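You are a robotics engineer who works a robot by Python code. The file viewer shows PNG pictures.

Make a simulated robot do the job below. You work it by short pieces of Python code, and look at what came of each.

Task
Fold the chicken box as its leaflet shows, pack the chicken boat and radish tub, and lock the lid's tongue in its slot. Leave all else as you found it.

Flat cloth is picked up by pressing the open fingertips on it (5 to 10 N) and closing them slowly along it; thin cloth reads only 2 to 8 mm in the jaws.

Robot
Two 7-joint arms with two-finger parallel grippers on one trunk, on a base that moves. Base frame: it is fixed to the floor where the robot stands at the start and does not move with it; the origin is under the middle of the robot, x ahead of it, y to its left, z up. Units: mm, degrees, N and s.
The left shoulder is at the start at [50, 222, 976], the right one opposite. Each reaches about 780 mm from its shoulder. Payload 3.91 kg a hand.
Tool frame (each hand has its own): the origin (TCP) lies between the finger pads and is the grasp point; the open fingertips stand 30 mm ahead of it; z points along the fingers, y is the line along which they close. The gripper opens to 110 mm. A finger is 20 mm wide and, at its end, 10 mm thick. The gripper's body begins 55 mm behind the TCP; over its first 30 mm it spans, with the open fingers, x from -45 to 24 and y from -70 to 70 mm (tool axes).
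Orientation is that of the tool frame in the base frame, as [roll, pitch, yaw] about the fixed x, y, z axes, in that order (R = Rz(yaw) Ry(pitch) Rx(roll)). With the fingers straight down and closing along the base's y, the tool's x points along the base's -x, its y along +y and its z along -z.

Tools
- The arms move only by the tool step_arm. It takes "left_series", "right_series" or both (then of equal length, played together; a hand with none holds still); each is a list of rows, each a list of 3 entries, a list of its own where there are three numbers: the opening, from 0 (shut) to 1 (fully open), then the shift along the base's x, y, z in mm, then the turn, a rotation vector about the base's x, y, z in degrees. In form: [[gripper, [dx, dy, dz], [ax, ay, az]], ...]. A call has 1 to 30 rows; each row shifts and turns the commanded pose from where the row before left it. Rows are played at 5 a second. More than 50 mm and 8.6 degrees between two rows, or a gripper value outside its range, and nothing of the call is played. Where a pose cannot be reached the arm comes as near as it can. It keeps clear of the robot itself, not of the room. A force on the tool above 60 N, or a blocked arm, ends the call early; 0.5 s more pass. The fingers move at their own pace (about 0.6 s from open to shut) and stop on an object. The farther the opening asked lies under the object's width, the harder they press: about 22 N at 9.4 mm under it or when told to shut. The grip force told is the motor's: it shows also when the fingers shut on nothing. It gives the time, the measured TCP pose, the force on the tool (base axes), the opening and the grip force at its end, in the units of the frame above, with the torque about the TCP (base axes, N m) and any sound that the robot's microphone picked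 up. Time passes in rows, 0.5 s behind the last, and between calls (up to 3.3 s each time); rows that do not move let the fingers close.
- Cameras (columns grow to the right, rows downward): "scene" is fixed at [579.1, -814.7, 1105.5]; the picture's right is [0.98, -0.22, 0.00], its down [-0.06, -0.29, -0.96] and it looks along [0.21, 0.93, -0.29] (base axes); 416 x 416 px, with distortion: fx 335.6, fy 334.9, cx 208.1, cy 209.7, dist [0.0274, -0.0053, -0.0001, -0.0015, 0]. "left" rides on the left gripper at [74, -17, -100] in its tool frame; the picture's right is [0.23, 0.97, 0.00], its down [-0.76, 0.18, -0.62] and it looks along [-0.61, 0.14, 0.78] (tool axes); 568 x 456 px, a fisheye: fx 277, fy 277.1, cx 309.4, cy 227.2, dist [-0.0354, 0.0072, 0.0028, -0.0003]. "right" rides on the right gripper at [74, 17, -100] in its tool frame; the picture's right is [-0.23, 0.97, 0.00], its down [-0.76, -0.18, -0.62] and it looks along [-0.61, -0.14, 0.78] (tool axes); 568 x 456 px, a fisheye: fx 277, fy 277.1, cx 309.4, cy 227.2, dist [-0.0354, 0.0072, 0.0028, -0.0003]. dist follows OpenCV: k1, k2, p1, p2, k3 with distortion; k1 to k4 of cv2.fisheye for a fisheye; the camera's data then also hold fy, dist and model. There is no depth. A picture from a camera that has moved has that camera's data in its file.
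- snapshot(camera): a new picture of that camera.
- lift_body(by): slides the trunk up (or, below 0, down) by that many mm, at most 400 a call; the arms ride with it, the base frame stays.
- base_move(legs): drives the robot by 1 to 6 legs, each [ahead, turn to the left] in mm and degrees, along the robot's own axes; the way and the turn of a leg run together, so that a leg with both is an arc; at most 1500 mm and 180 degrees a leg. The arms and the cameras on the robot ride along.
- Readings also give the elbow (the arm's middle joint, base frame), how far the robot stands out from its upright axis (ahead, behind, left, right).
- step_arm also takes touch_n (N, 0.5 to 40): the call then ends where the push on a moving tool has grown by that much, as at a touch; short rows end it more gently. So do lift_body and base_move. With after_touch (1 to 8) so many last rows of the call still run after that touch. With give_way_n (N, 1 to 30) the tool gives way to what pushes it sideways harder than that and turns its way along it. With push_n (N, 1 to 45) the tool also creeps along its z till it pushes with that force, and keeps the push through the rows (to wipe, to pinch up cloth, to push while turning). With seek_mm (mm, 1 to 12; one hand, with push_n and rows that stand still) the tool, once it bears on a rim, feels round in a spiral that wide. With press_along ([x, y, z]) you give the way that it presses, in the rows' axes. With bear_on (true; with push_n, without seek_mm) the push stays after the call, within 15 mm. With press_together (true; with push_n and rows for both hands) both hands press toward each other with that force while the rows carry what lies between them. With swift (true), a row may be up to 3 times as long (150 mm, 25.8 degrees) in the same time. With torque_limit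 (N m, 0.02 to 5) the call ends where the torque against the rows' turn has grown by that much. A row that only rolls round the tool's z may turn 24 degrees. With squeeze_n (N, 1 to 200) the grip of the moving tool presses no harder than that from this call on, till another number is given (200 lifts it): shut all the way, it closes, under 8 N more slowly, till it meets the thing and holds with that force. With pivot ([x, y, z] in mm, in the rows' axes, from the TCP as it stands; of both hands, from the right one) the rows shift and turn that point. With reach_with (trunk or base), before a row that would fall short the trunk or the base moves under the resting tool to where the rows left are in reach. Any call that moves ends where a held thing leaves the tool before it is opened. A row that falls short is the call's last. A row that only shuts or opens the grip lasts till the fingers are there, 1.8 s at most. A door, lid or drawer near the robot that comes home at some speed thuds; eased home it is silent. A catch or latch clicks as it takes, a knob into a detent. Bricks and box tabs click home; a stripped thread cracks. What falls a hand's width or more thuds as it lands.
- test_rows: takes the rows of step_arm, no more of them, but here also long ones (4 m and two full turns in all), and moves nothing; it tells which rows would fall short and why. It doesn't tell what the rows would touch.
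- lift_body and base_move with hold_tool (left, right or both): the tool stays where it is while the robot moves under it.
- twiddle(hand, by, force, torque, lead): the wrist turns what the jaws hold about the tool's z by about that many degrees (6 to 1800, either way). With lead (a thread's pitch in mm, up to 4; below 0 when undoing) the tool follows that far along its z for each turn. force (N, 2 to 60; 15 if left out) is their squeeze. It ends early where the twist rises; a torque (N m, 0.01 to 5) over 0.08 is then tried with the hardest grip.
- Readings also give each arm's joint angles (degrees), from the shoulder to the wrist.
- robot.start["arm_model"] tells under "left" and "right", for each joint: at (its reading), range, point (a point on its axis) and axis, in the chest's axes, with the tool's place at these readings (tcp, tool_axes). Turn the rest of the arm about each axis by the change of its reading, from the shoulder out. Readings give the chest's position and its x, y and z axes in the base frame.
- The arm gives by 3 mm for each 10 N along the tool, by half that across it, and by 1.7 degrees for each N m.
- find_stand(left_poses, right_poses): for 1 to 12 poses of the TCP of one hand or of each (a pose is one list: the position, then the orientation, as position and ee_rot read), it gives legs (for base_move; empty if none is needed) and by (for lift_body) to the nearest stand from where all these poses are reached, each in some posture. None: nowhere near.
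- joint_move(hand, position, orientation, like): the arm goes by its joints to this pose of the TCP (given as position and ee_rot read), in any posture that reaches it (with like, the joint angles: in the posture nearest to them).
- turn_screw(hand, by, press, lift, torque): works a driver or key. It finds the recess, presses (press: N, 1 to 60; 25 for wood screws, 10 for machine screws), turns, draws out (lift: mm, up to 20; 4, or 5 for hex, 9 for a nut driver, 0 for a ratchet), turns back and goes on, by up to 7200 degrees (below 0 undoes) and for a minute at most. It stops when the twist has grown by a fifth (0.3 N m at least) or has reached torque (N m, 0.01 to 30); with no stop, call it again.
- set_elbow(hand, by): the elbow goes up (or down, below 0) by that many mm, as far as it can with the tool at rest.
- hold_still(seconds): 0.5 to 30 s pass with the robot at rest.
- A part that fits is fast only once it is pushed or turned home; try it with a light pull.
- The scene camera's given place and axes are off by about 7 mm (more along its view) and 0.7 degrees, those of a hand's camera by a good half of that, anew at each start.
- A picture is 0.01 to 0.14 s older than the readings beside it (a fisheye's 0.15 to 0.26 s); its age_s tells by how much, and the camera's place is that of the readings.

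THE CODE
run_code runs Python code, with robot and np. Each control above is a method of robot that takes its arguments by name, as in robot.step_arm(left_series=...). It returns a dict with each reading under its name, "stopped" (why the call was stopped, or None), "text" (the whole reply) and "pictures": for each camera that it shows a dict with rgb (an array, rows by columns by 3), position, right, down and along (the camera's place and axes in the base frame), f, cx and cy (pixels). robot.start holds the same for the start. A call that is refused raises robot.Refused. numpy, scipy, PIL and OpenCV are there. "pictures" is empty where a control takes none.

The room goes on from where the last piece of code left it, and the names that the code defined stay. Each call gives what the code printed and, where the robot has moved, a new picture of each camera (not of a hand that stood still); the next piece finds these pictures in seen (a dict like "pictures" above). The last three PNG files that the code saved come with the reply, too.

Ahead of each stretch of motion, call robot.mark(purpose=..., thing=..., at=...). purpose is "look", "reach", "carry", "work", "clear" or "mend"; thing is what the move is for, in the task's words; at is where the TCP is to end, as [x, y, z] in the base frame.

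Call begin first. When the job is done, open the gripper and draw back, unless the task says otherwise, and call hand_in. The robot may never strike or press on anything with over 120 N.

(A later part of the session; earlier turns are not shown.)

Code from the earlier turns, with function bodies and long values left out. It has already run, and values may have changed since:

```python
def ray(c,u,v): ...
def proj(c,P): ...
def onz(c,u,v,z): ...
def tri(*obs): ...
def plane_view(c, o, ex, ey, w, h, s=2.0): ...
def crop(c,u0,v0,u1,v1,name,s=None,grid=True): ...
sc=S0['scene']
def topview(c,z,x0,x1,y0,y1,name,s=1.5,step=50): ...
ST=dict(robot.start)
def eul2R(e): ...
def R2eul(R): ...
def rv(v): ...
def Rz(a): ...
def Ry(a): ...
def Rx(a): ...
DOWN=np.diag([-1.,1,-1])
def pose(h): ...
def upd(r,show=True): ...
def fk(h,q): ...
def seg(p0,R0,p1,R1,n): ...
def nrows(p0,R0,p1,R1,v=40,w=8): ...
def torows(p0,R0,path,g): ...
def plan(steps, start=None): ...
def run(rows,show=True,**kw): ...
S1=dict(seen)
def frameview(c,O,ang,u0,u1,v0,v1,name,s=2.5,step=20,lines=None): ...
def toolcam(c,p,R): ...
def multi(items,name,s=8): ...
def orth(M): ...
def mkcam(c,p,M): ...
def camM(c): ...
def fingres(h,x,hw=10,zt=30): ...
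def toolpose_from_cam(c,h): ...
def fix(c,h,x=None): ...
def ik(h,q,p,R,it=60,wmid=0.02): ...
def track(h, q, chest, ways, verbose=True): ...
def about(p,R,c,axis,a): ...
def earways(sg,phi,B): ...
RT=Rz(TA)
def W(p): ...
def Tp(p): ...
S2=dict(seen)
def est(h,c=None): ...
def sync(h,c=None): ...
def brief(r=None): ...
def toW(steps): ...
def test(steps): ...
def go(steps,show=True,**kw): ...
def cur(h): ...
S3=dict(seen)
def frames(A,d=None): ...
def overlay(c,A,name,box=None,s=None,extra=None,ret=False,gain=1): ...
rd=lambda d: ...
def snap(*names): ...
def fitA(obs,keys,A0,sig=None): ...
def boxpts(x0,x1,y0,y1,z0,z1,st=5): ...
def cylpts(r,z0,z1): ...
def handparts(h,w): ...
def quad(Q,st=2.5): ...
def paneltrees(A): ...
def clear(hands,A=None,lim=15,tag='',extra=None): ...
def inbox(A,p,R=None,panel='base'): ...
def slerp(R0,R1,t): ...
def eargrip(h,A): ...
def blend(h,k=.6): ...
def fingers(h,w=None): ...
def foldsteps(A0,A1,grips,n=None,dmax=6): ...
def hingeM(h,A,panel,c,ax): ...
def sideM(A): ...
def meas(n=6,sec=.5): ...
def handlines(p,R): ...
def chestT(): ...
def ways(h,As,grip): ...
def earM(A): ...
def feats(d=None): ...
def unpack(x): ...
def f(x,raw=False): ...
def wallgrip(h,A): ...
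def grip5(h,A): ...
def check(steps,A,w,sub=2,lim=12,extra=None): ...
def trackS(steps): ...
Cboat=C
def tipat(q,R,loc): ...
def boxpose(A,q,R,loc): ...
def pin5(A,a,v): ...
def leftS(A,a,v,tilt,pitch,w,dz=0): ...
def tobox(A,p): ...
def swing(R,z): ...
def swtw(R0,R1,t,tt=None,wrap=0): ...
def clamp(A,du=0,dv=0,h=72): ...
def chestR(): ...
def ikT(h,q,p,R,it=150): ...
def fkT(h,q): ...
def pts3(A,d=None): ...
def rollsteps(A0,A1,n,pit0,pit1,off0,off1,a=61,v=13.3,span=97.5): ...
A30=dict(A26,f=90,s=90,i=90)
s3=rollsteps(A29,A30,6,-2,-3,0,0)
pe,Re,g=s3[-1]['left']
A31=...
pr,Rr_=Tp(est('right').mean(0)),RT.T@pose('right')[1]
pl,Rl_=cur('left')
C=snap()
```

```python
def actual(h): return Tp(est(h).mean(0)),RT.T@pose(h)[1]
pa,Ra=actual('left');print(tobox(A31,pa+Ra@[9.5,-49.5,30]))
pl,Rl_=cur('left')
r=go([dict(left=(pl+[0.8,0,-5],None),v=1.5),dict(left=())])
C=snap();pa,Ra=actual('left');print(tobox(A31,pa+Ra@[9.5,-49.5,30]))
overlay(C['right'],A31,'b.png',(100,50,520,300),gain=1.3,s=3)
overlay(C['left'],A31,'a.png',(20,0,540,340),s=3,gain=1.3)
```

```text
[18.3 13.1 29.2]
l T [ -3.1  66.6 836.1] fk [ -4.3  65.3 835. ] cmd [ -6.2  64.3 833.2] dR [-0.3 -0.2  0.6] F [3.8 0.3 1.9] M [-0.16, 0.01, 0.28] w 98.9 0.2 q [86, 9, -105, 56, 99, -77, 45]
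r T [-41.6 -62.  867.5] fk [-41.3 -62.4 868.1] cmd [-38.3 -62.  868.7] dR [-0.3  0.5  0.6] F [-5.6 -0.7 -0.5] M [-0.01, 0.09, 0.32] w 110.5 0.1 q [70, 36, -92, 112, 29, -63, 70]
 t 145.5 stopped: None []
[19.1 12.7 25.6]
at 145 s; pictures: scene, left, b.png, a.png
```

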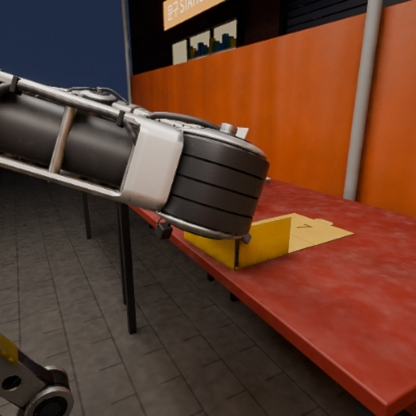

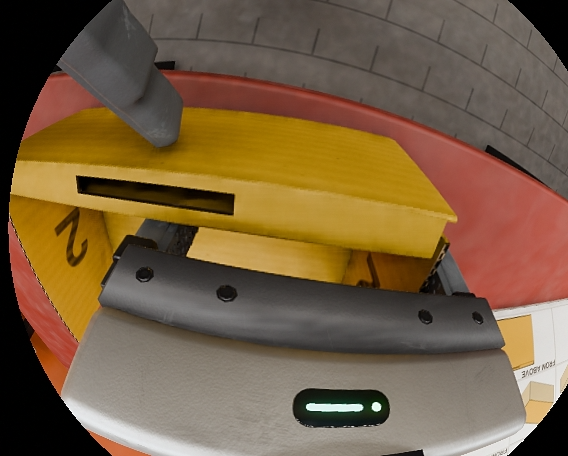

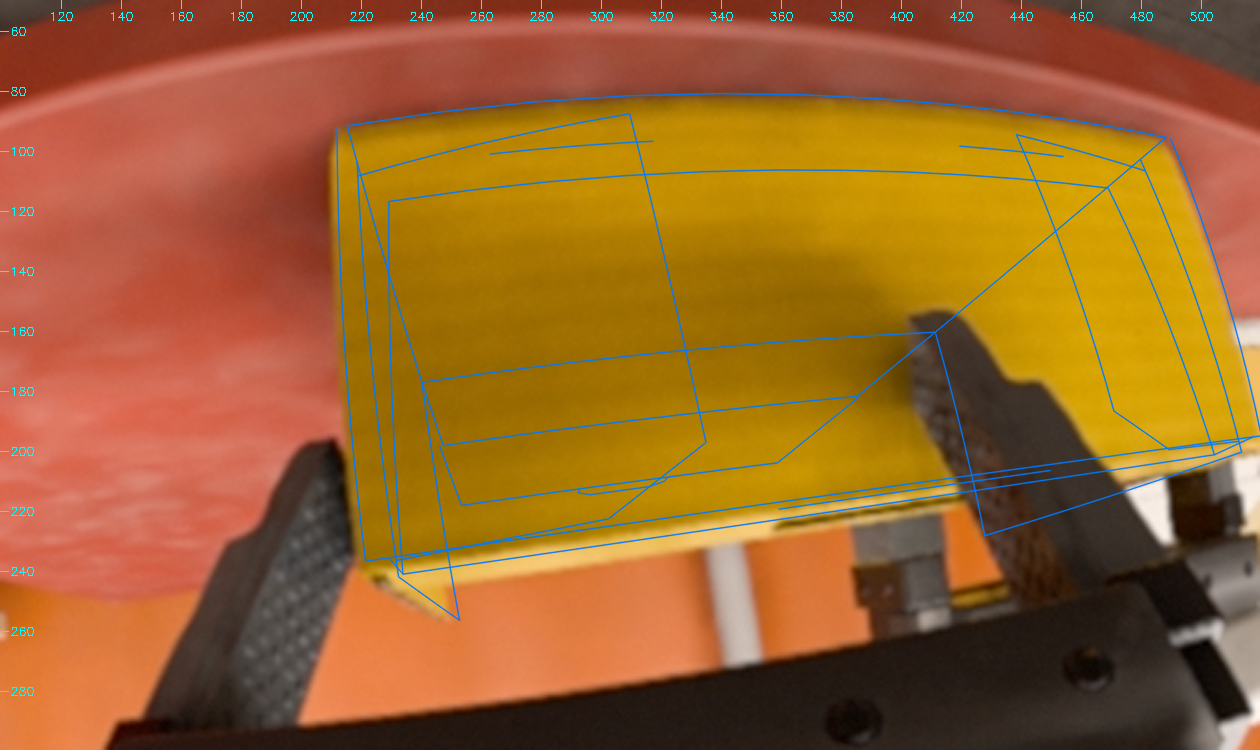

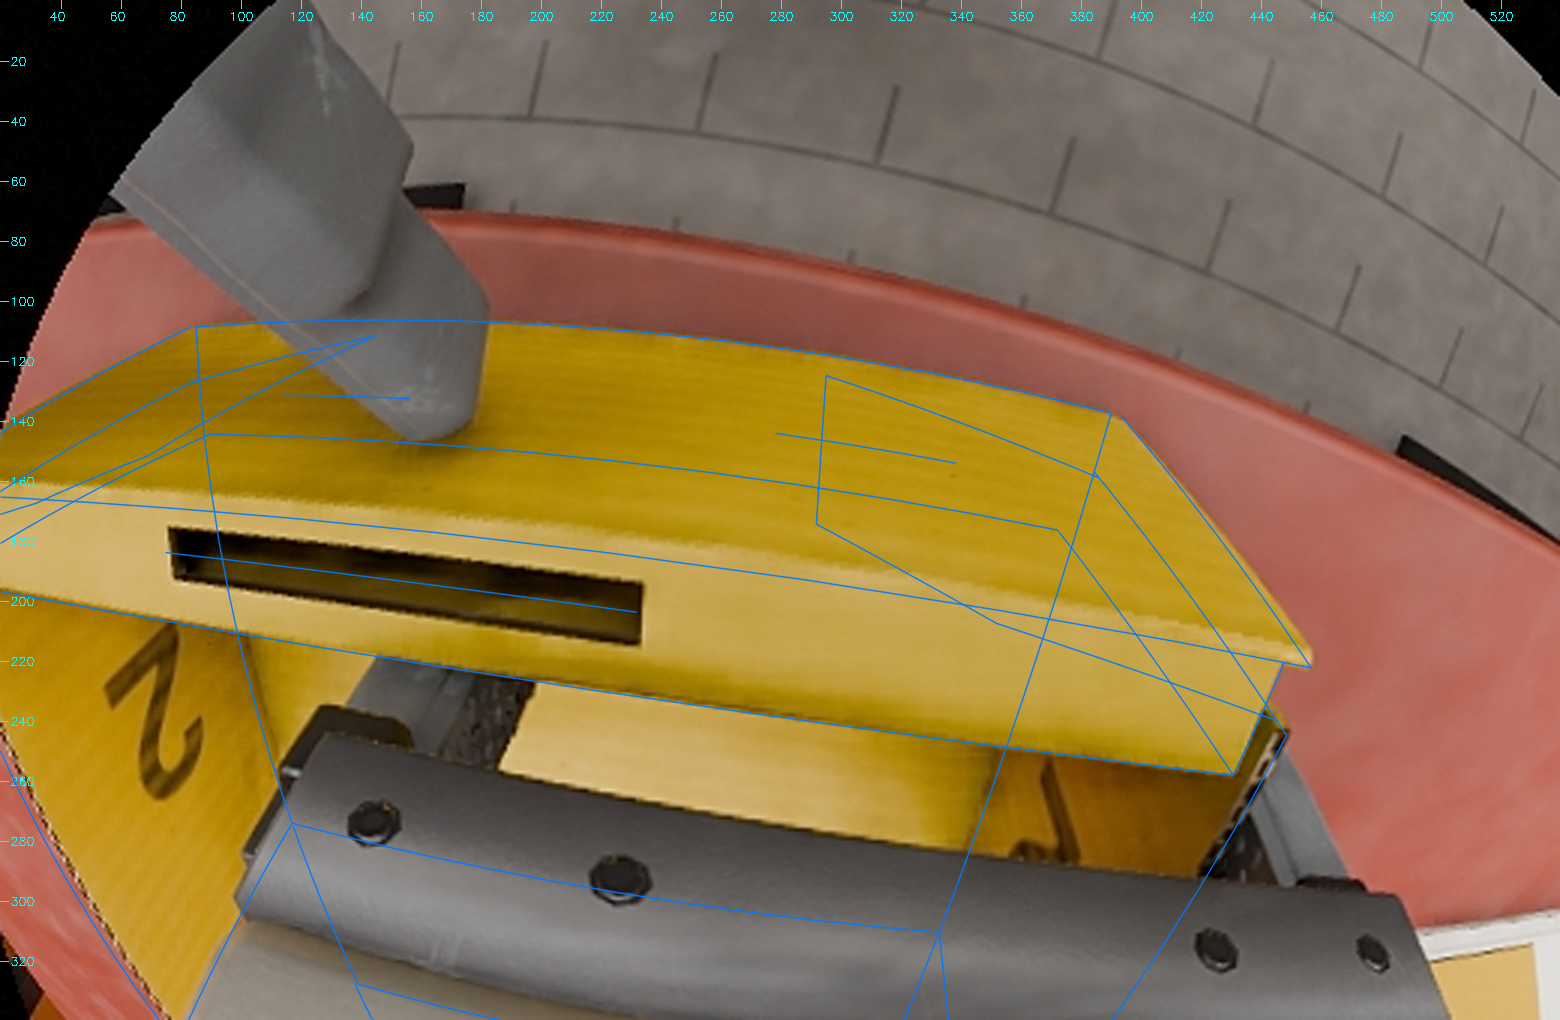

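```python
pl,Rl_=cur('left');pr,Rr_=cur('right')
tip=pl+Rl_@[9.5,-49.4,30];Rn=Rx(3)@Rl_;wn=103.4
def ltip(d): return (tipat(tip+d,Rn,[9.5,-wn/2,30]),Rn,wn/110)
r=go([dict(left=ltip([-.6,0,-11]),right=(pr+[0,0,-1.5],None),v=3)],touch_n=8)
if not r['stopped']: r=go([dict(left=ltip([-1.2,0,-25]),v=1.5)],touch_n=10)
meas(1);brief()
C=snap();pa,Ra=actual('left');print(tobox(A31,pa+Ra@[9.5,-ST['left_grip_width']/2,30]))
overlay(C['right'],A31,'b.png',(100,50,568,300),gain=1.3,s=3)
overlay(C['left'],A31,'a.png',(20,0,540,340),s=3,gain=1.3)
```

```text
l T [ -4.8  65.6 826.7] fk [ -4.9  65.3 826.9] cmd [ -6.8  65.  824.8] dR [-0.8 -0.1  1. ] F [4.1 0.6 1.9] M [-0.13, -0.08, 0.31] w 103.0 0.1 q [85, 8, -106, 54, 98, -78, 46]
r T [-40.6 -62.5 866.8] fk [-41.2 -62.  867. ] cmd [-38.3 -62.  867.2] dR [-0.3  0.4  0.4] F [-5.6 -0.1  0.7] M [0.01, 0.07, 0.26] w 110.5 0.0 q [70, 36, -92, 111, 28, -63, 70]
 t 146.6 stopped: None []
l T [ -4.8  66.  816.5] fk [ -5.   65.6 816.9] cmd [ -7.4  65.  810.8] dR [-0.9 -0.1  0.7] F [5.3 0.4 8.3] M [-0.41, 0.11, 0.34] w 102.9 0.1 q [84, 7, -106, 54, 97, -77, 45]
r T [-40.5 -62.5 866.9] fk [-41.2 -61.6 867.2] cmd [-38.3 -62.  867.2] dR [-0.2  0.4  0.5] F [-4.8  0.3  0.1] M [-0.02, 0.05, 0.25] w 110.5 0.0 q [70, 36, -92, 111, 28, -63, 70]
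 t 148.8 stopped: None ['heard: click, click']
l T [ -4.9  66.  816.4] fk [ -4.5  66.  816.9] cmd [ -7.4  65.  810.8] dR [-0.9 -0.   0.5] F [ 5.4 -0.   7.9] M [-0.39, 0.09, 0.33] w 102.7 0.1 q [84, 7, -106, 53, 97, -77, 45]
r T [-40.4 -62.4 866.8] fk [-41.1 -61.6 867.2] cmd [-38.3 -62.  867.2] dR [-0.2  0.4  0.5] F [-4.3 -0.3 -0.1] M [-0.0, 0.09, 0.26] w 110.5 0.1 q [70, 36, -92, 111, 28, -63, 70]
[17.8 12.2  4.6]
at 149 s; pictures: scene, left, b.png, a.png
```

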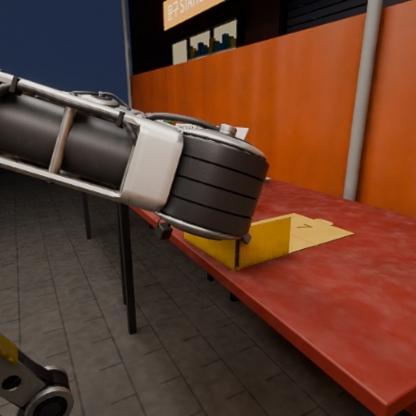

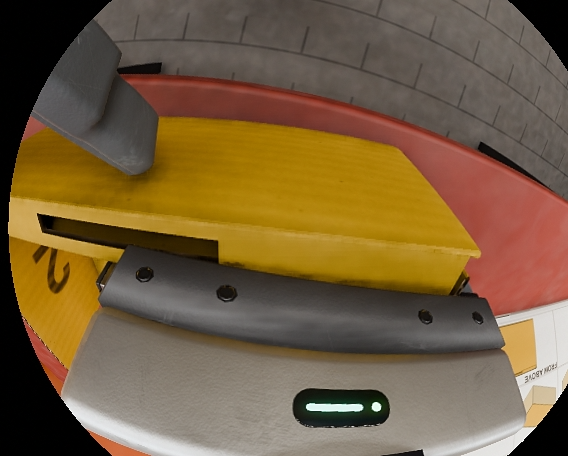

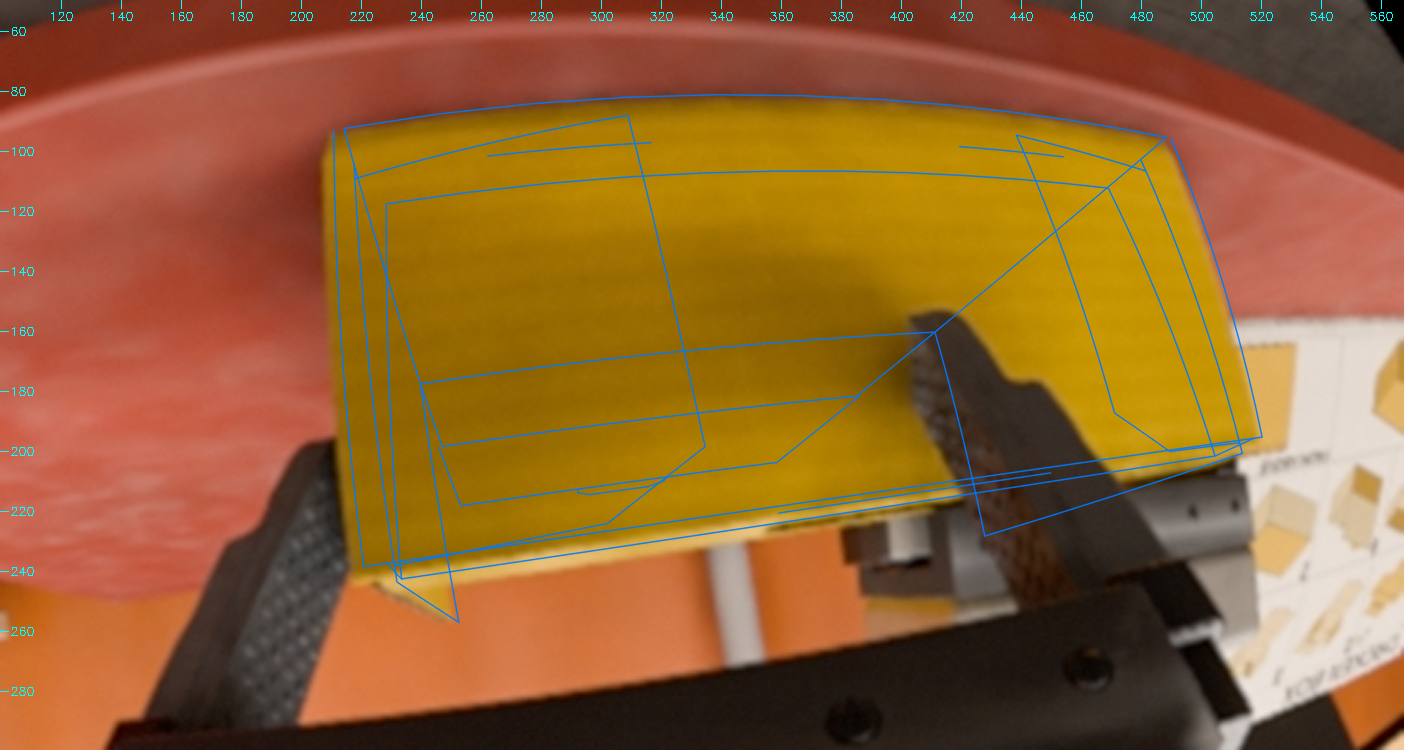

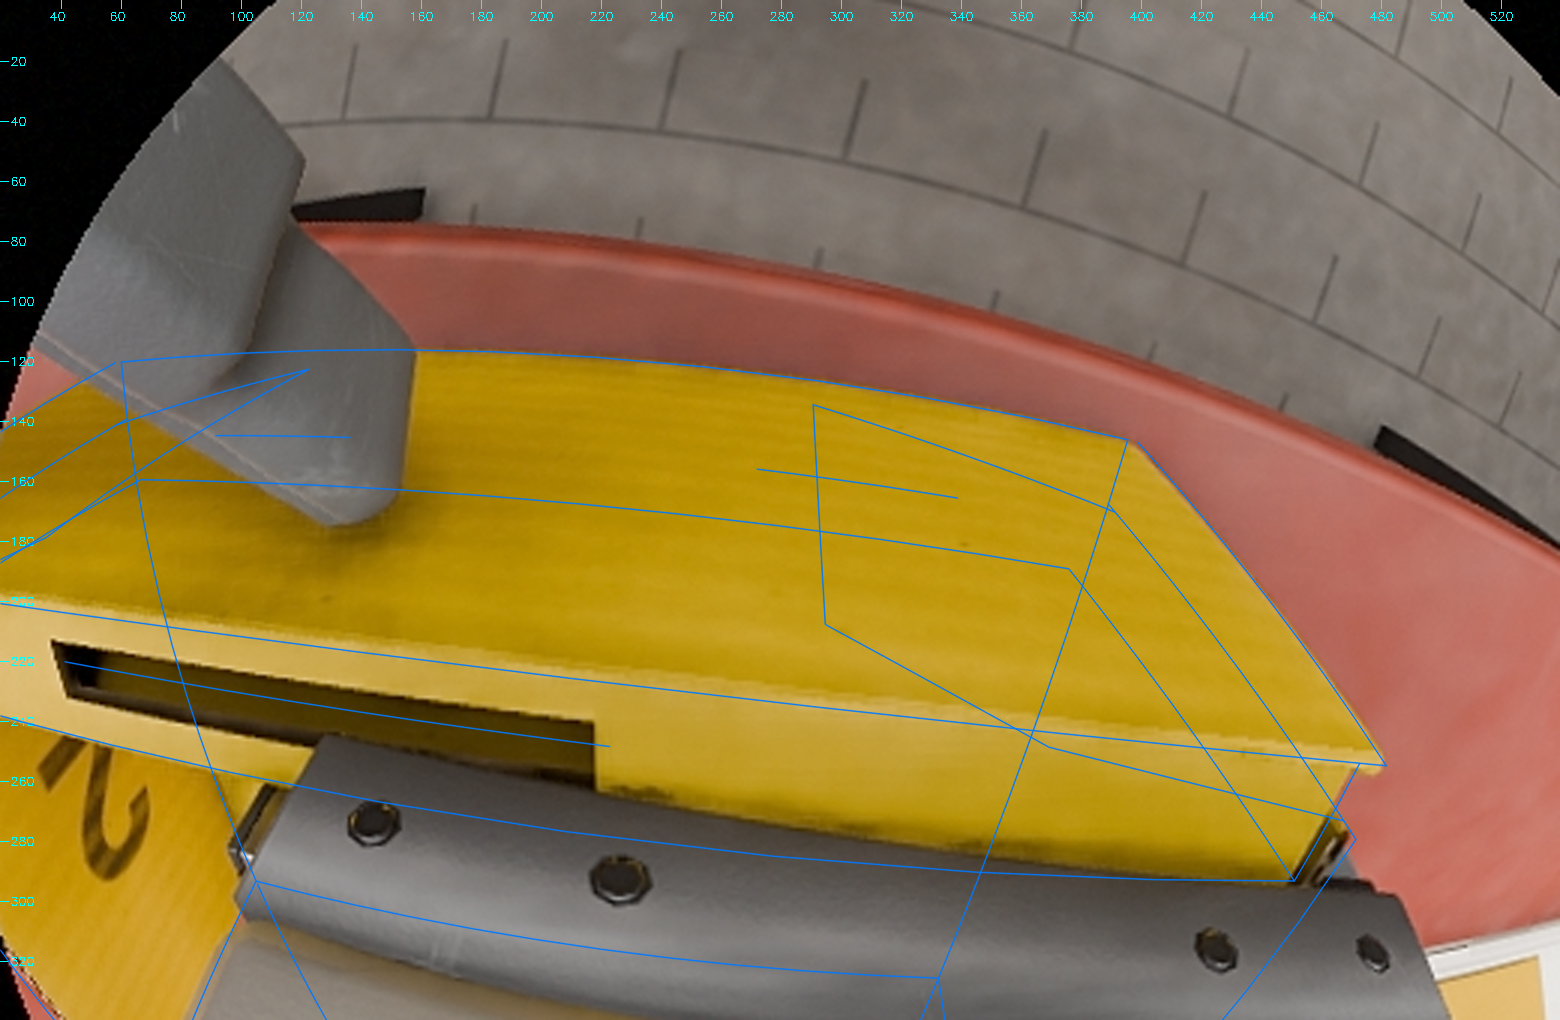

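```python
pl,Rl_=cur('left');pr,Rr_=cur('right')
robot.mark(purpose='clear',thing='front wall of the chicken box',at=list(W(pr+[-25,-25,10])))
A32=dict(A31,f=91,s=89,i=90,z=782.2,pitch=0,sl=89,sr=89)
pw,Rw_=boxpose(A32,[62,85,28],DOWN,[0,0,30])
r=go([dict(left=(pl+[6,2,8],None),right=(pr+[-4,-1,0],None),v=5),dict(left=(pw,Rw_),right=(pr+[-25,-25,10],None),v=15),dict(left=())])
blend('left');blend('right')
C=snap()
overlay(C['right'],A32,'b.png',(100,50,568,300),gain=1.3,s=3)
overlay(C['left'],A32,'a.png',(0,0,540,340),s=3,gain=1.3)
multi([(S1['right'],20,190,70,240),(S2['left'],335,45,385,95),(S3['left'],285,30,335,80)],'c.png',s=10)
print(Tp(tri((fix(S1['right'],'right'),44,212),(fix(S2['left'],'left'),355,68),(fix(S3['left'],'left'),304,54))[0]))
print('boat',Tp(tri((fix(sc,'scene'),254,179),(Cboat['right'],513,31))[0]))
```

```text
l T [ 24.3  89.6 841. ] fk [ 24.8  90.7 839.4] cmd [ 23.9  90.4 840.2] dR [-0.2  0.1 -0.3] F [-0.5  0.6  0. ] M [-0.02, -0.04, -0.01] w 103.0 0.1 q [87, 11, -107, 55, 98, -74, 44]
r T [-64.7 -86.7 877.5] fk [-63.2 -86.7 875.8] cmd [-63.3 -87.  877.2] dR [-0.2  0.1 -0.1] F [-0.5  0.2 -0.5] M [0.01, 0.01, 0.01] w 110.5 0.1 q [71, 42, -92, 119, 28, -65, 72]
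 t 151.7 stopped: None []
[ -10.9 -690.   812.7]
boat [574.9 607.8 783.6]
at 152 s; pictures: scene, right, left, b.png, a.png, c.png
```

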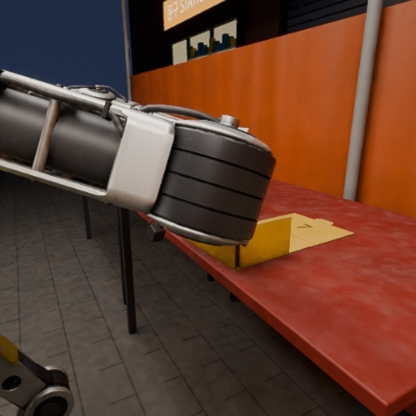

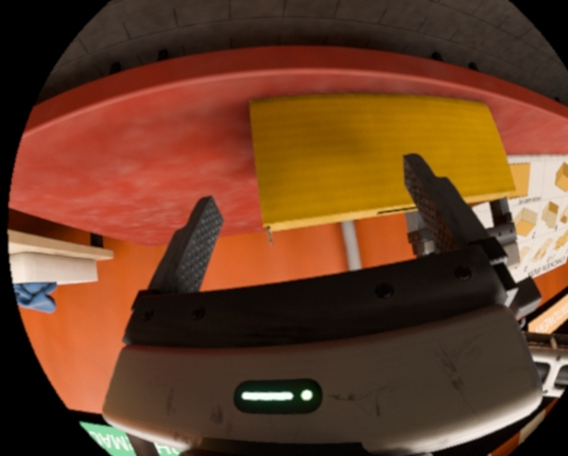

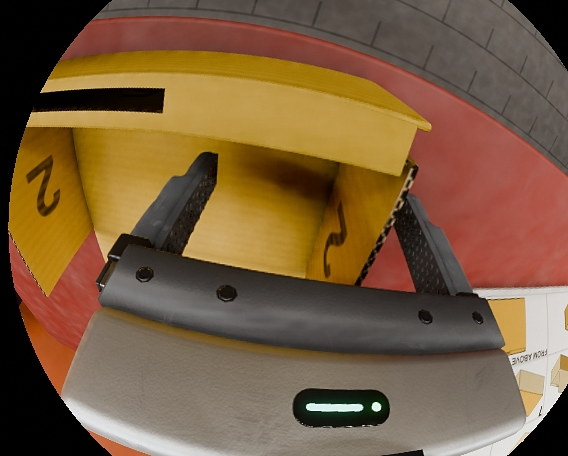

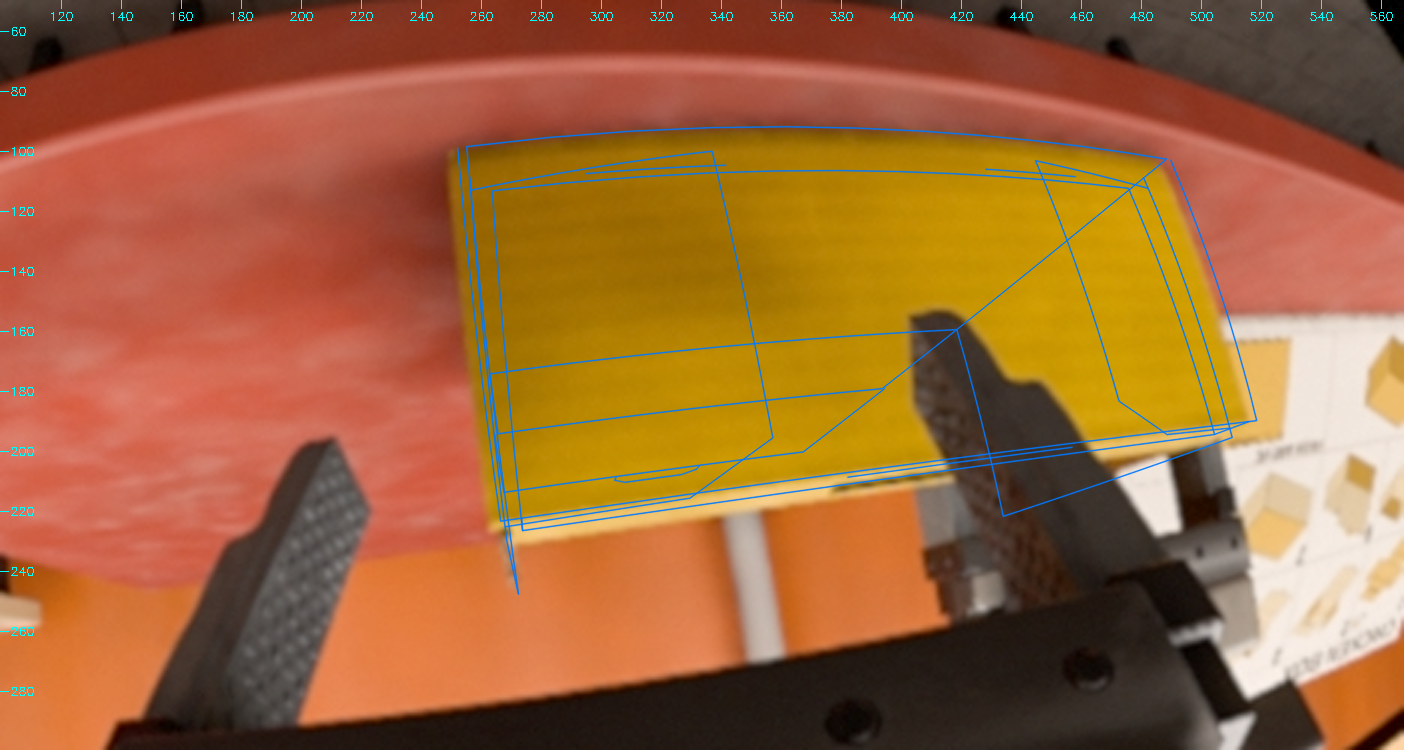

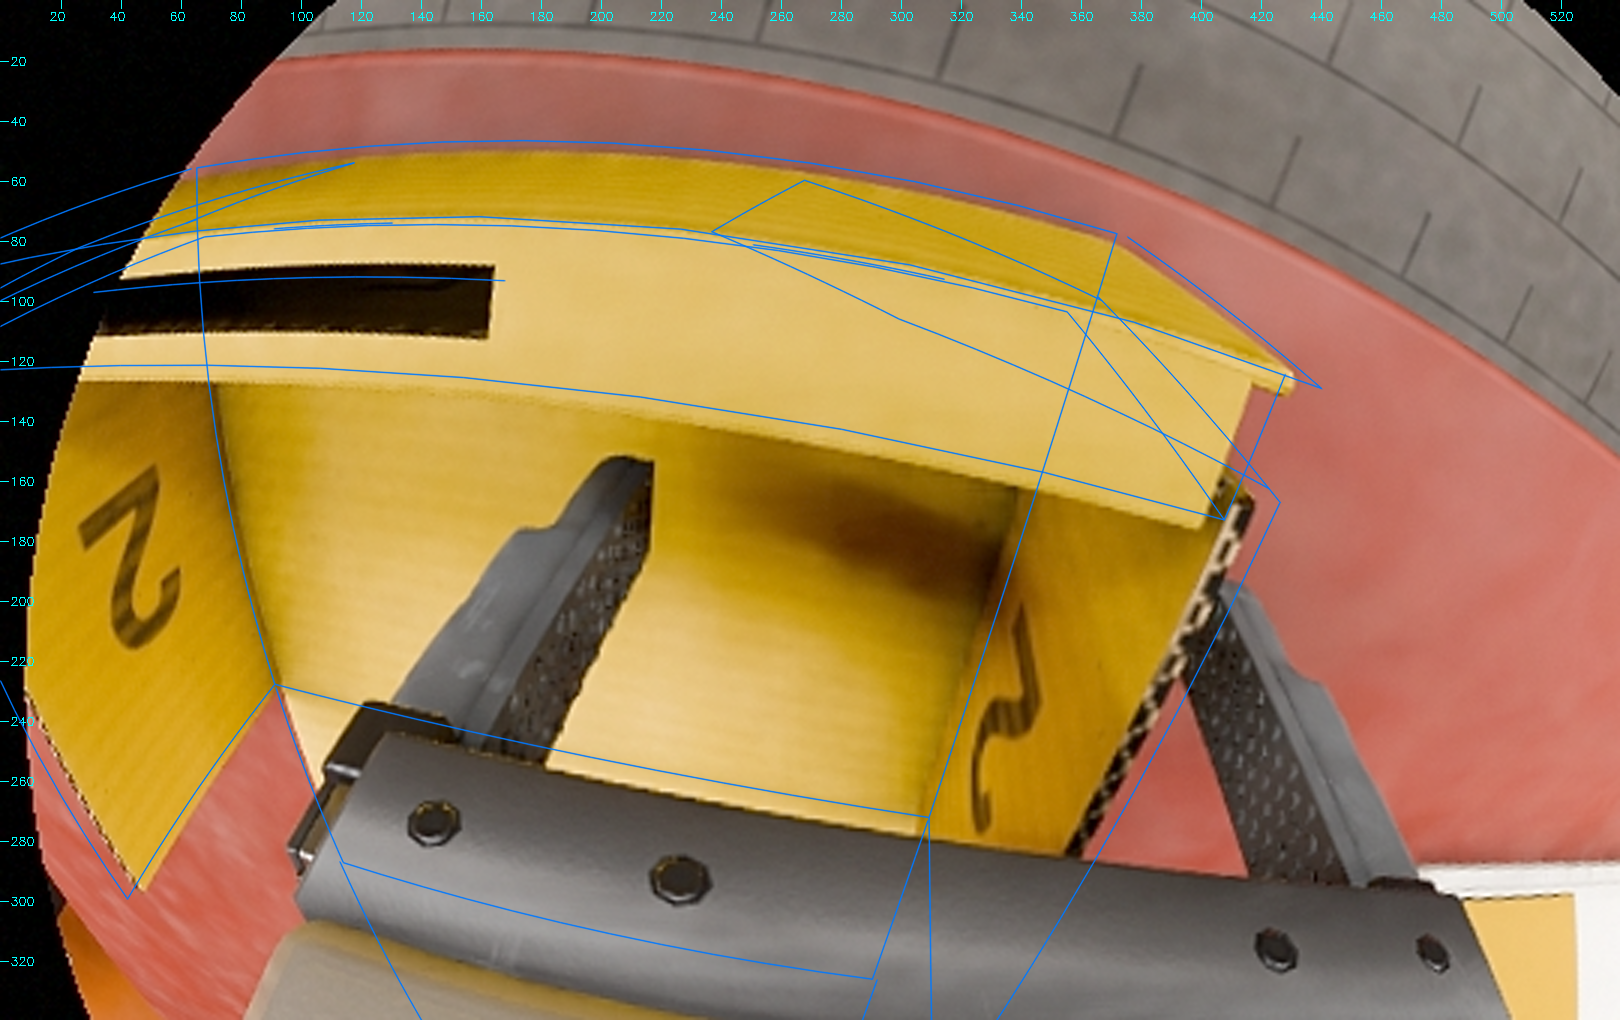

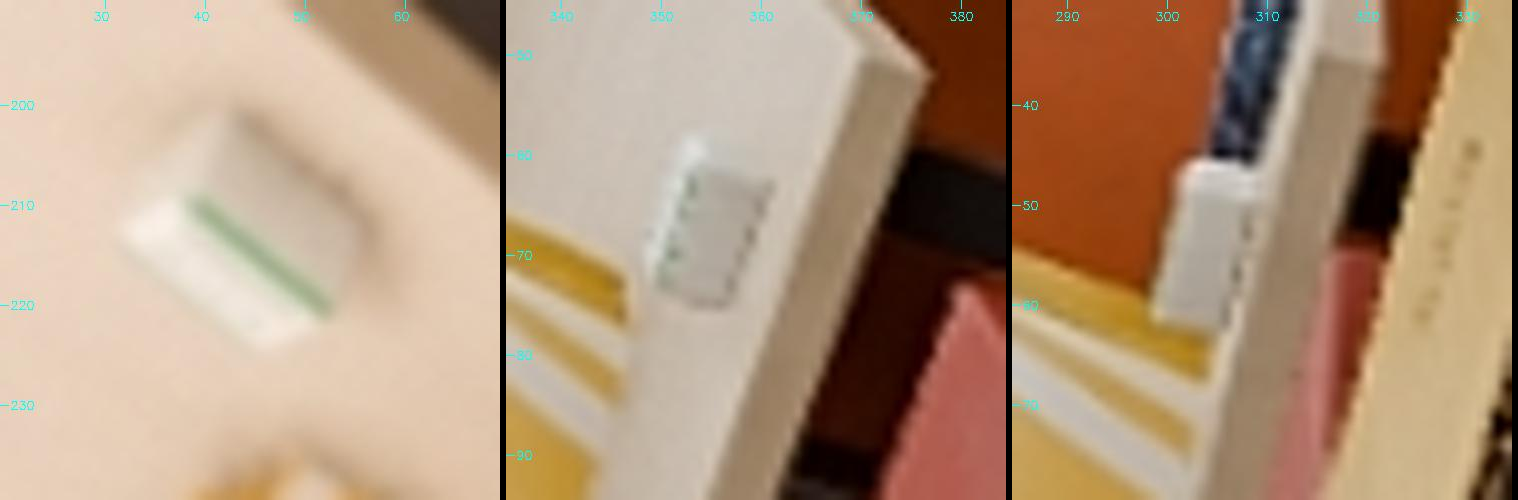

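```python
A33=fitA([(C['left'],dict(f0L_=(374,82),fTL_=(431,124),tsL_=(163,100.5),s1L_=(399,175.5),sideFL_=(417.5,165),sideBR=(47,296),baseBR=(93,229))),
 (C['right'],dict(f0R_=(249,101),fTR_=(262,226),f0L_=(488,103),fTL_=(515.5,190),s1R_=(272,231),sideBR=(271,246))),
 (C['scene'],dict(lidR=(354,233),f0R_=(233,270)))],['u','v','yaw','z','sl','sr','f','s'],A32,dict(z=.5))
A33['i']=270-A33['f']-A33['s']
def onv(c,u,v,vv):
    o,d=ray(c,u,v);o=Tp(o);d=RT.T@d;return o+d*(vv-o[1])/d[1]
s2c=fix(S2['scene'],'scene')
print('chest',chestT())
for uv in((75,400),(65,375),(48,366),(20,345),(0,335)): print(uv,onv(s2c,*uv,-60)-chestT()*[1,0,0],onv(s2c,*uv,60)-chestT()*[1,0,0])
crop(Cboat['right'],0,60,260,420,'a.png')
for uv in((150,265),(110,295),(72,232),(85,130)): print(uv,onv(Cboat['right'],*uv,-60)-chestT()*[1,0,0])
crop(S2['scene'],0,300,120,416,'b.png')
```

```text
{'u': -32.5, 'v': 0.9, 'yaw': 2.9, 'z': 780.8, 'pitch': 0.0, 'roll': 0.0, 'sl': 90.2, 'sr': 88.7, 'el': 80.0, 'er': 80.0, 'f': 91.4, 's': 90.0, 'i': 90.0, 'b': 0.0, 'l': 0.0, 't': 0.0}
res [[-2.6, -6.5], [1.2, 0.1], [-2.4, 0.6], [0.7, 0.2], [-0.1, 0.6], [-3.2, 3.9], [-0.7, 0.1], [-0.2, -2.3], [0.5, -4.1], [0.1, -2.3], [1.3, -1.9], [-1.3, -3.5], [0.4, 0.5], [-1.5, -0.4], [0.6, 0.3]]
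chest [-537.2    0.  1126.1]
(75, 400) [186.  -60.  575.7] [194.5  60.  462.6]
(65, 375) [175.3 -60.  638.1] [181.6  60.  538.4]
(48, 366) [151.2 -60.  669.1] [152.3  60.  575.9]
(20, 345) [116.5 -60.  727.2] [110.2  60.  646.5]
(0, 335) [ 92.9 -60.  756. ] [ 81.6  60.  681.4]
(150, 265) [258.  -60.  915.5]
(110, 295) [166.5 -60.  912.2]
(72, 232) [208.9 -60.  983.3]
(85, 130) [ 304.9  -60.  1021.4]
at 152 s; pictures: a.png, b.png
```

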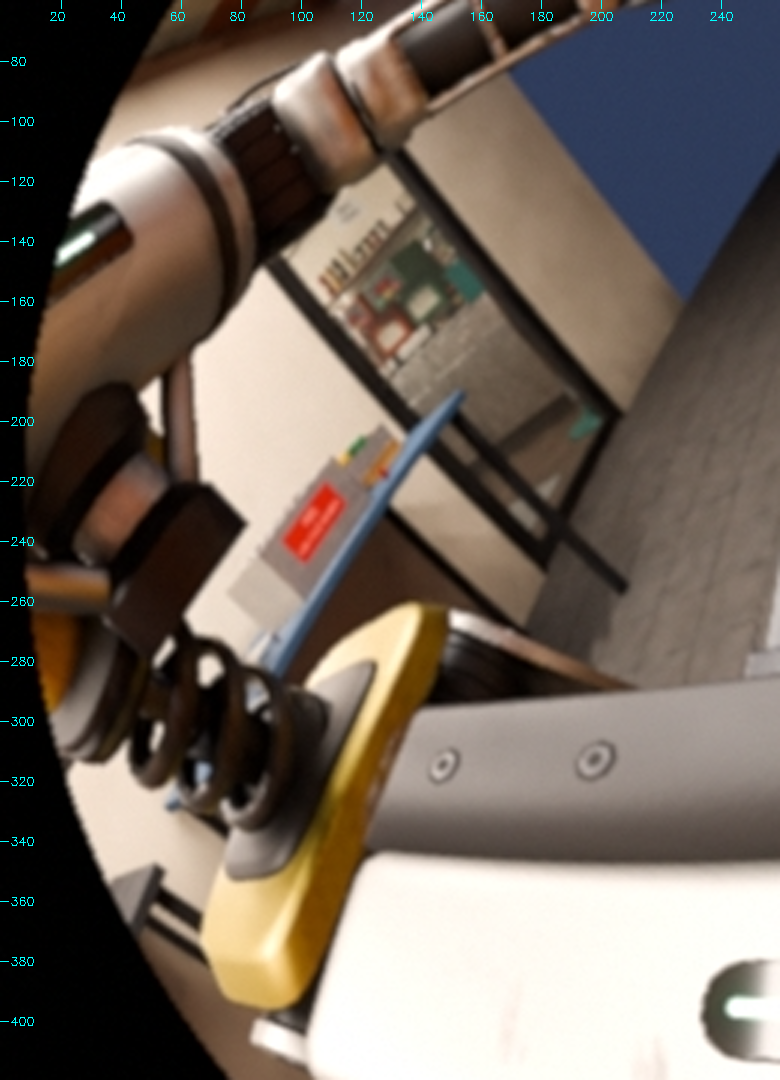

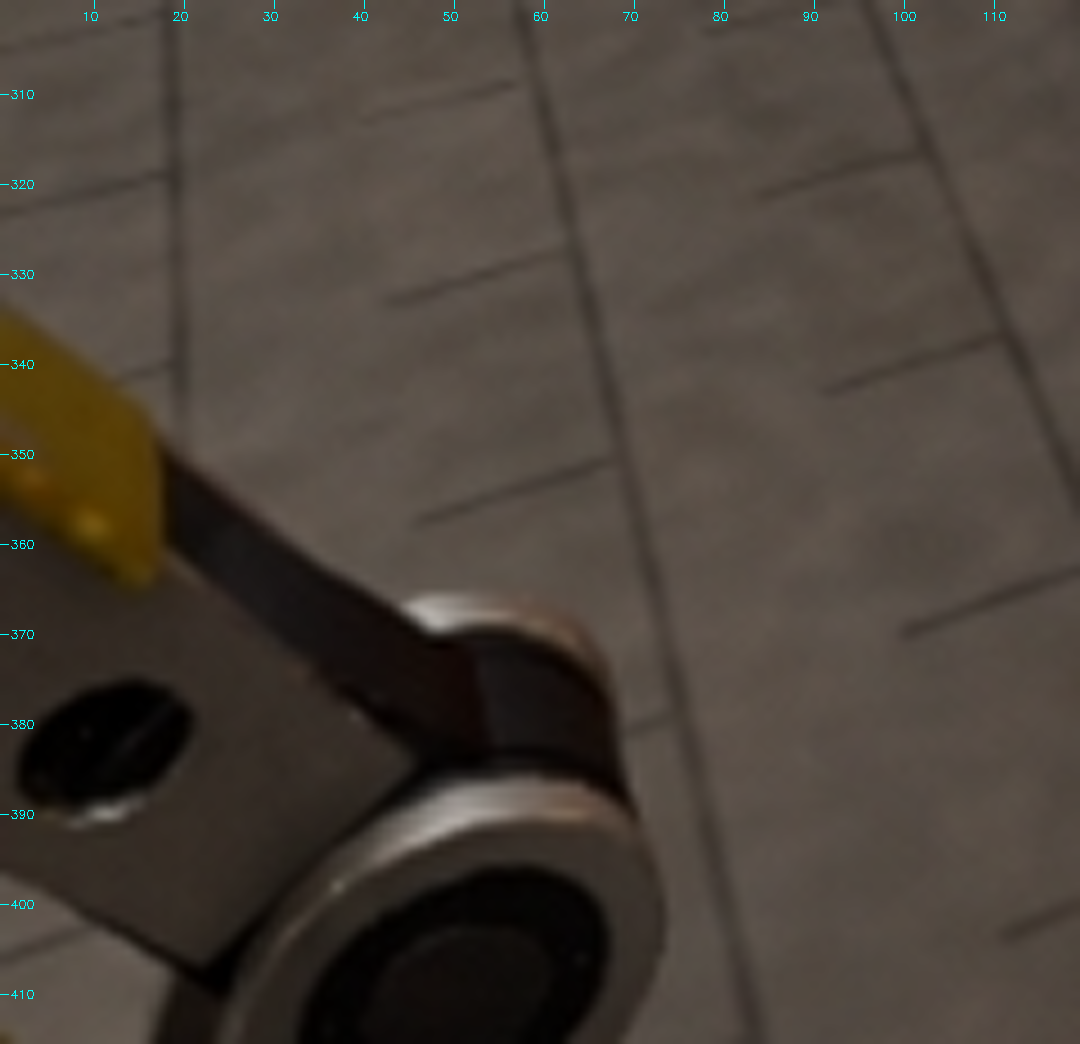

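```python
A33.update(z=782.2,u=-32)
Rl0=Rz(-20)@Rx(90)@DOWN
GL=(np.array([345,-66,-.9])-30*Rl0[:,2],Rl0)
def lidgrip(h,A): return inbox(A,*GL,'l')
def wallgrip2(h,A): return inbox(A,[72,106.3,60],Ry(4)@DOWN)
A34=dict(A33,pitch=-16,b=-6,l=-2,yaw=0,u=-38,v=0)
pg,Rg=lidgrip('right',A34);print(pg)
DR=215
pre=pg-95*Rg[:,2]+[-DR,0,5]
pr,Rr_=cur('right')
st=[dict(right=(pr+[10,-90,5],swtw(Rr_,Rg,.35),.35),left=(*wallgrip2('left',A33),.45)),dict(right=(pre,Rg))]
check(st,A33,dict(left=103,right=110),4);trackS(st);test(st)
c2=chestT()+[DR,0,0]
A35=dict(A34,pitch=0,b=25,l=8);A36=dict(A35,b=90,l=35);A37=dict(A35,b=70,l=26)
q=track('right',[20,40,-35,70,135,-70,-20],c2,[('g',pg,Rg)]+ways('right',[A34,A35,A36,A37],lidgrip))
track('left',ST['left_joint angles'],c2,[('g',*wallgrip2('left',A33)),('t',*wallgrip2('left',A34))])
for A in(A34,A35,dict(A35,b=60,l=25),A36,A37): clear({'left':(*wallgrip2('left',A),2.5),'right':(*lidgrip('right',A),2.5)},A,lim=25)
```

```text
[288.5 -94.2 852.8]
0.0 l.f+-sl 10; r.f--f 11; hands 123
0.1 hands 147
0.2 hands 172
0.3 hands 199
1.0 hands 196
1.1 hands 194
1.2 hands 198
1.3 r.body-table 8; r.wrist-table 10; hands 206
l 0 [86, 10, -105, 45, 101, -79, 37] err 0.0 margin 33 elbow [-192.  254. 1099.]
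r 0 [64, 67, -89, 115, 40, -16, 69] err 0.0 margin 29 elbow [-366. -488. 1067.]
r 1 [74, 31, -134, 43, 53, 75, 125] err 0.0 margin 13 elbow [-239. -362. 1038.]
12 every row is in reach
r g [46, 13, -30, 33, 131, -68, -26] err 0.0 margin 31 elbow [ -49. -282.  937.]
r {'pitch': 0, 'b': 25, 'l': 8} [46, 11, -22, 29, 130, -76, -52] err 0.0 margin 27 elbow [ -49. -270.  934.]
r {'b': 90, 'l': 35} [16, 14, -6, 87, 123, -93, -114] err 0.0 margin 22 elbow [-175. -292.  853.]
r {'b': 70, 'l': 26} [24, 13, -8, 75, 125, -86, -90] err 0.0 margin 29 elbow [-137. -289.  869.]
l g [91, 35, -110, 114, 87, -72, 82] err 0.0 margin 30 elbow [ -17.  377. 1124.]
l t [93, 36, -112, 130, 67, -75, 99] err 0.0 margin 14 elbow [ -20.  382. 1133.]
 l.f+-sl 2; l.f--sl 0; l.body-sl 24; r.f+-l 0; r.f--l 2; r.body-table 8; r.wrist-table 10; hands 238
 l.f+-sl 2; l.f--sl 0; l.body-sl 24; r.f+-l 0; r.f--l 2; r.body-table 5; r.cam-table 10; r.wrist-table -8; hands 222
 l.f+-sl 2; l.f--sl 0; l.body-sl 24; r.f+-l 0; r.f--l 2; hands 149
 l.f+-sl 2; l.f--sl 0; l.body-l 1; l.body-sl 24; l.cam-l 24; l.wrist-l 1; r.f+-l 0; r.f--l 2; hands 112
 l.f+-sl 2; l.f--sl 0; l.body-sl 24; r.f+-l 0; r.f--l 2; hands 131
at 152 s; pictures: scene
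```

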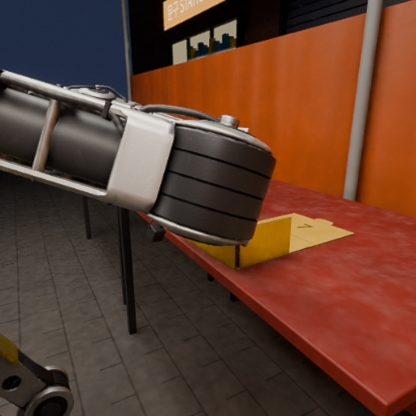

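```python
def wallgrip2(h,A): return inbox(A,[54,106.3,60],DOWN)
A34=dict(A33,pitch=-19,b=-6,l=-2,yaw=0,u=-34,v=0)
pg,Rg=lidgrip('right',A34);print(pg)
pre=pg-95*Rg[:,2]+[-DR,0,12]
qa=np.array(ST['right_joint angles']);qb=ikT('right',[46,20,-35,50,131,-68,-26],pre,Rg)[0];print(qa,qb)
mid=[fkT('right',qa+(qb-qa)*t) for t in(.33,.66)]
for m in mid:print(m[0],m[1][:,2])
st=[dict(right=([-55,-185,885],mid[0][1],.35),left=(*wallgrip2('left',A33),.45)),dict(right=([0,-205,875],mid[1][1])),dict(right=(pre,Rg))]
check(st,A33,dict(left=103,right=110),3);trackS(st);test(st)
A35=dict(A34,pitch=0,b=48,l=8);A36=dict(A35,b=90,l=10);A37=dict(A35,b=70,l=26)
q=track('right',qb,c2,[('g',pg,Rg)]+ways('right',[A34,A35,A36,A37],lidgrip))
track('left',ST['left_joint angles'],c2,[('g',*wallgrip2('left',A33)),('t',*wallgrip2('left',A34))])
for A in(A34,{k:(A34[k]+A35[k])/2 for k in A34},A35,A36,A37): clear({'left':(*wallgrip2('left',A),2.5),'right':(*lidgrip('right',A),2.5)},A,lim=25)
```

```text
[288.3 -94.2 869.7]
[ 70.9  42.2 -92.4 119.2  27.8 -64.8  72.1] [ 39.   27.9 -28.6  48.1 136.7 -70.9 -22.5]
[ -28.9 -103.8  838.8] [ 0.3  0.3 -0.9]
[  -7.3 -105.5  848.9] [ 0.   0.8 -0.6]
0.0 hands 131
0.1 hands 169
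0.2 hands 205
1.0 hands 206
1.1 hands 209
1.2 hands 216
2.0 hands 210
2.1 hands 206
2.2 hands 205
l 0 [88, 16, -107, 61, 97, -74, 47] err 0.0 margin 39 elbow [-196.  285. 1110.]
r 0 [78, 56, -89, 106, 79, -59, 38] err 0.0 margin 38 elbow [-307. -457. 1090.]
r 1 [66, 47, -74, 67, 126, -68, -5] err 0.0 margin 38 elbow [-286. -426. 1042.]
r 2 [43, 33, -46, 48, 153, -67, -28] err 0.0 margin 11 elbow [-300. -372.  949.]
15 every row is in reach
r g [45, 15, -30, 38, 131, -66, -25] err 0.0 margin 33 elbow [ -53. -289.  935.]
r {'pitch': 0, 'b': 48, 'l': 8} [36, 14, -17, 54, 129, -75, -63] err 0.0 margin 35 elbow [ -88. -290.  901.]
r {'b': 90, 'l': 10} [18, 16, -9, 84, 127, -84, -92] err 0.0 margin 31 elbow [-163. -300.  860.]
r {'b': 70, 'l': 26} [25, 14, -9, 74, 126, -85, -91] err 0.0 margin 30 elbow [-133. -292.  872.]
l g [92, 36, -112, 121, 80, -71, 90] err 0.0 margin 23 elbow [ -19.  380. 1127.]
l t [92, 34, -115, 136, 55, -78, 109] err 0.0 margin 8 elbow [ -16.  376. 1128.]
 l.f+-sl 2; l.f--sl 0; r.f+-l 0; r.f--l 2; r.body-table 22; r.wrist-table 23; hands 250
 l.f+-sl 2; l.f--sl 0; r.f+-l 0; r.f--l 2; hands 234
 l.f+-sl 2; l.f--sl 0; r.f+-l 0; r.f--l 2; r.cam-table 24; r.wrist-table 24; hands 213
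 l.f+-sl 2; l.f--sl 0; r.f+-l 0; r.f--l 2; hands 126
 l.f+-sl 2; l.f--sl 0; r.f+-l 0; r.f--l 2; hands 146
at 152 s; pictures: scene
```

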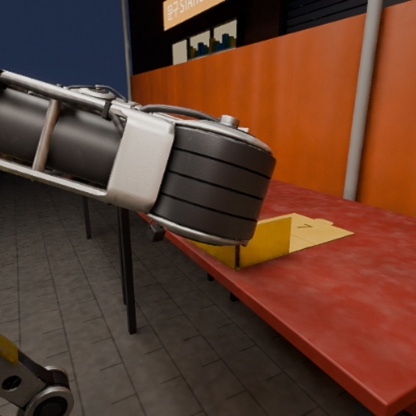

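```python
robot.mark(purpose='reach',thing='lid of the chicken box',at=list(W(pre+[DR,0,0])))
r=go(st)
r=upd(robot.base_move(legs=[[DR,0]],hold_tool='left'),False)
sync('left');sync('right');brief(r);print(chestT(),ST['robot x, y, heading'])
meas(1);C=snap()
overlay(C['left'],A33,'a.png',(0,0,540,340),s=2,gain=1.3,extra=fingers('left'))
```

```text
l T [ 16.7 109.6 842.3] fk [ 17.  110.1 841.3] cmd [ 16.5 109.8 842.2] dR [-0.2 -0.   0.2] F [ 0.8 -0.8  0.5] M [-0.0, -0.01, 0.0] w 49.8 0.0 q [88, 16, -107, 60, 97, -74, 46]
r T [  40.7 -183.6  875.2] fk [  42.1 -184.2  874.6] cmd [  41.5 -183.5  875.5] dR [ 0.3 -0.1  0.3] F [ 0.1  0.3 -0.3] M [-0.01, 0.03, 0.02] w 38.4 0.1 q [42, 31, -40, 46, 148, -69, -27]
 t 155.1 stopped: None []
l T [ 16.6 109.9 842.2] fk [ 15.9 109.6 842. ] cmd [ 16.3 109.7 842.1] dR [0. 0. 0.] F [ 0.8  0.4 -0.1] M [0.03, -0.02, 0.02] w 49.8 0.1 q [93, 34, -114, 120, 81, -70, 90]
r T [ 256.4 -183.1  873.6] fk [ 256.  -183.5  874. ] cmd [ 256.2 -183.3  873.8] dR [0. 0. 0.] F [-0.1  0.8 -0.1] M [0.01, -0.0, -0.04] w 38.4 0.1 q [42, 31, -40, 46, 148, -69, -27]
 t 160.0 stopped: None []
[-323.3    0.8 1128. ] [459.1, -200.2, 18.0]
at 161 s; pictures: scene, right, left, a.png
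```

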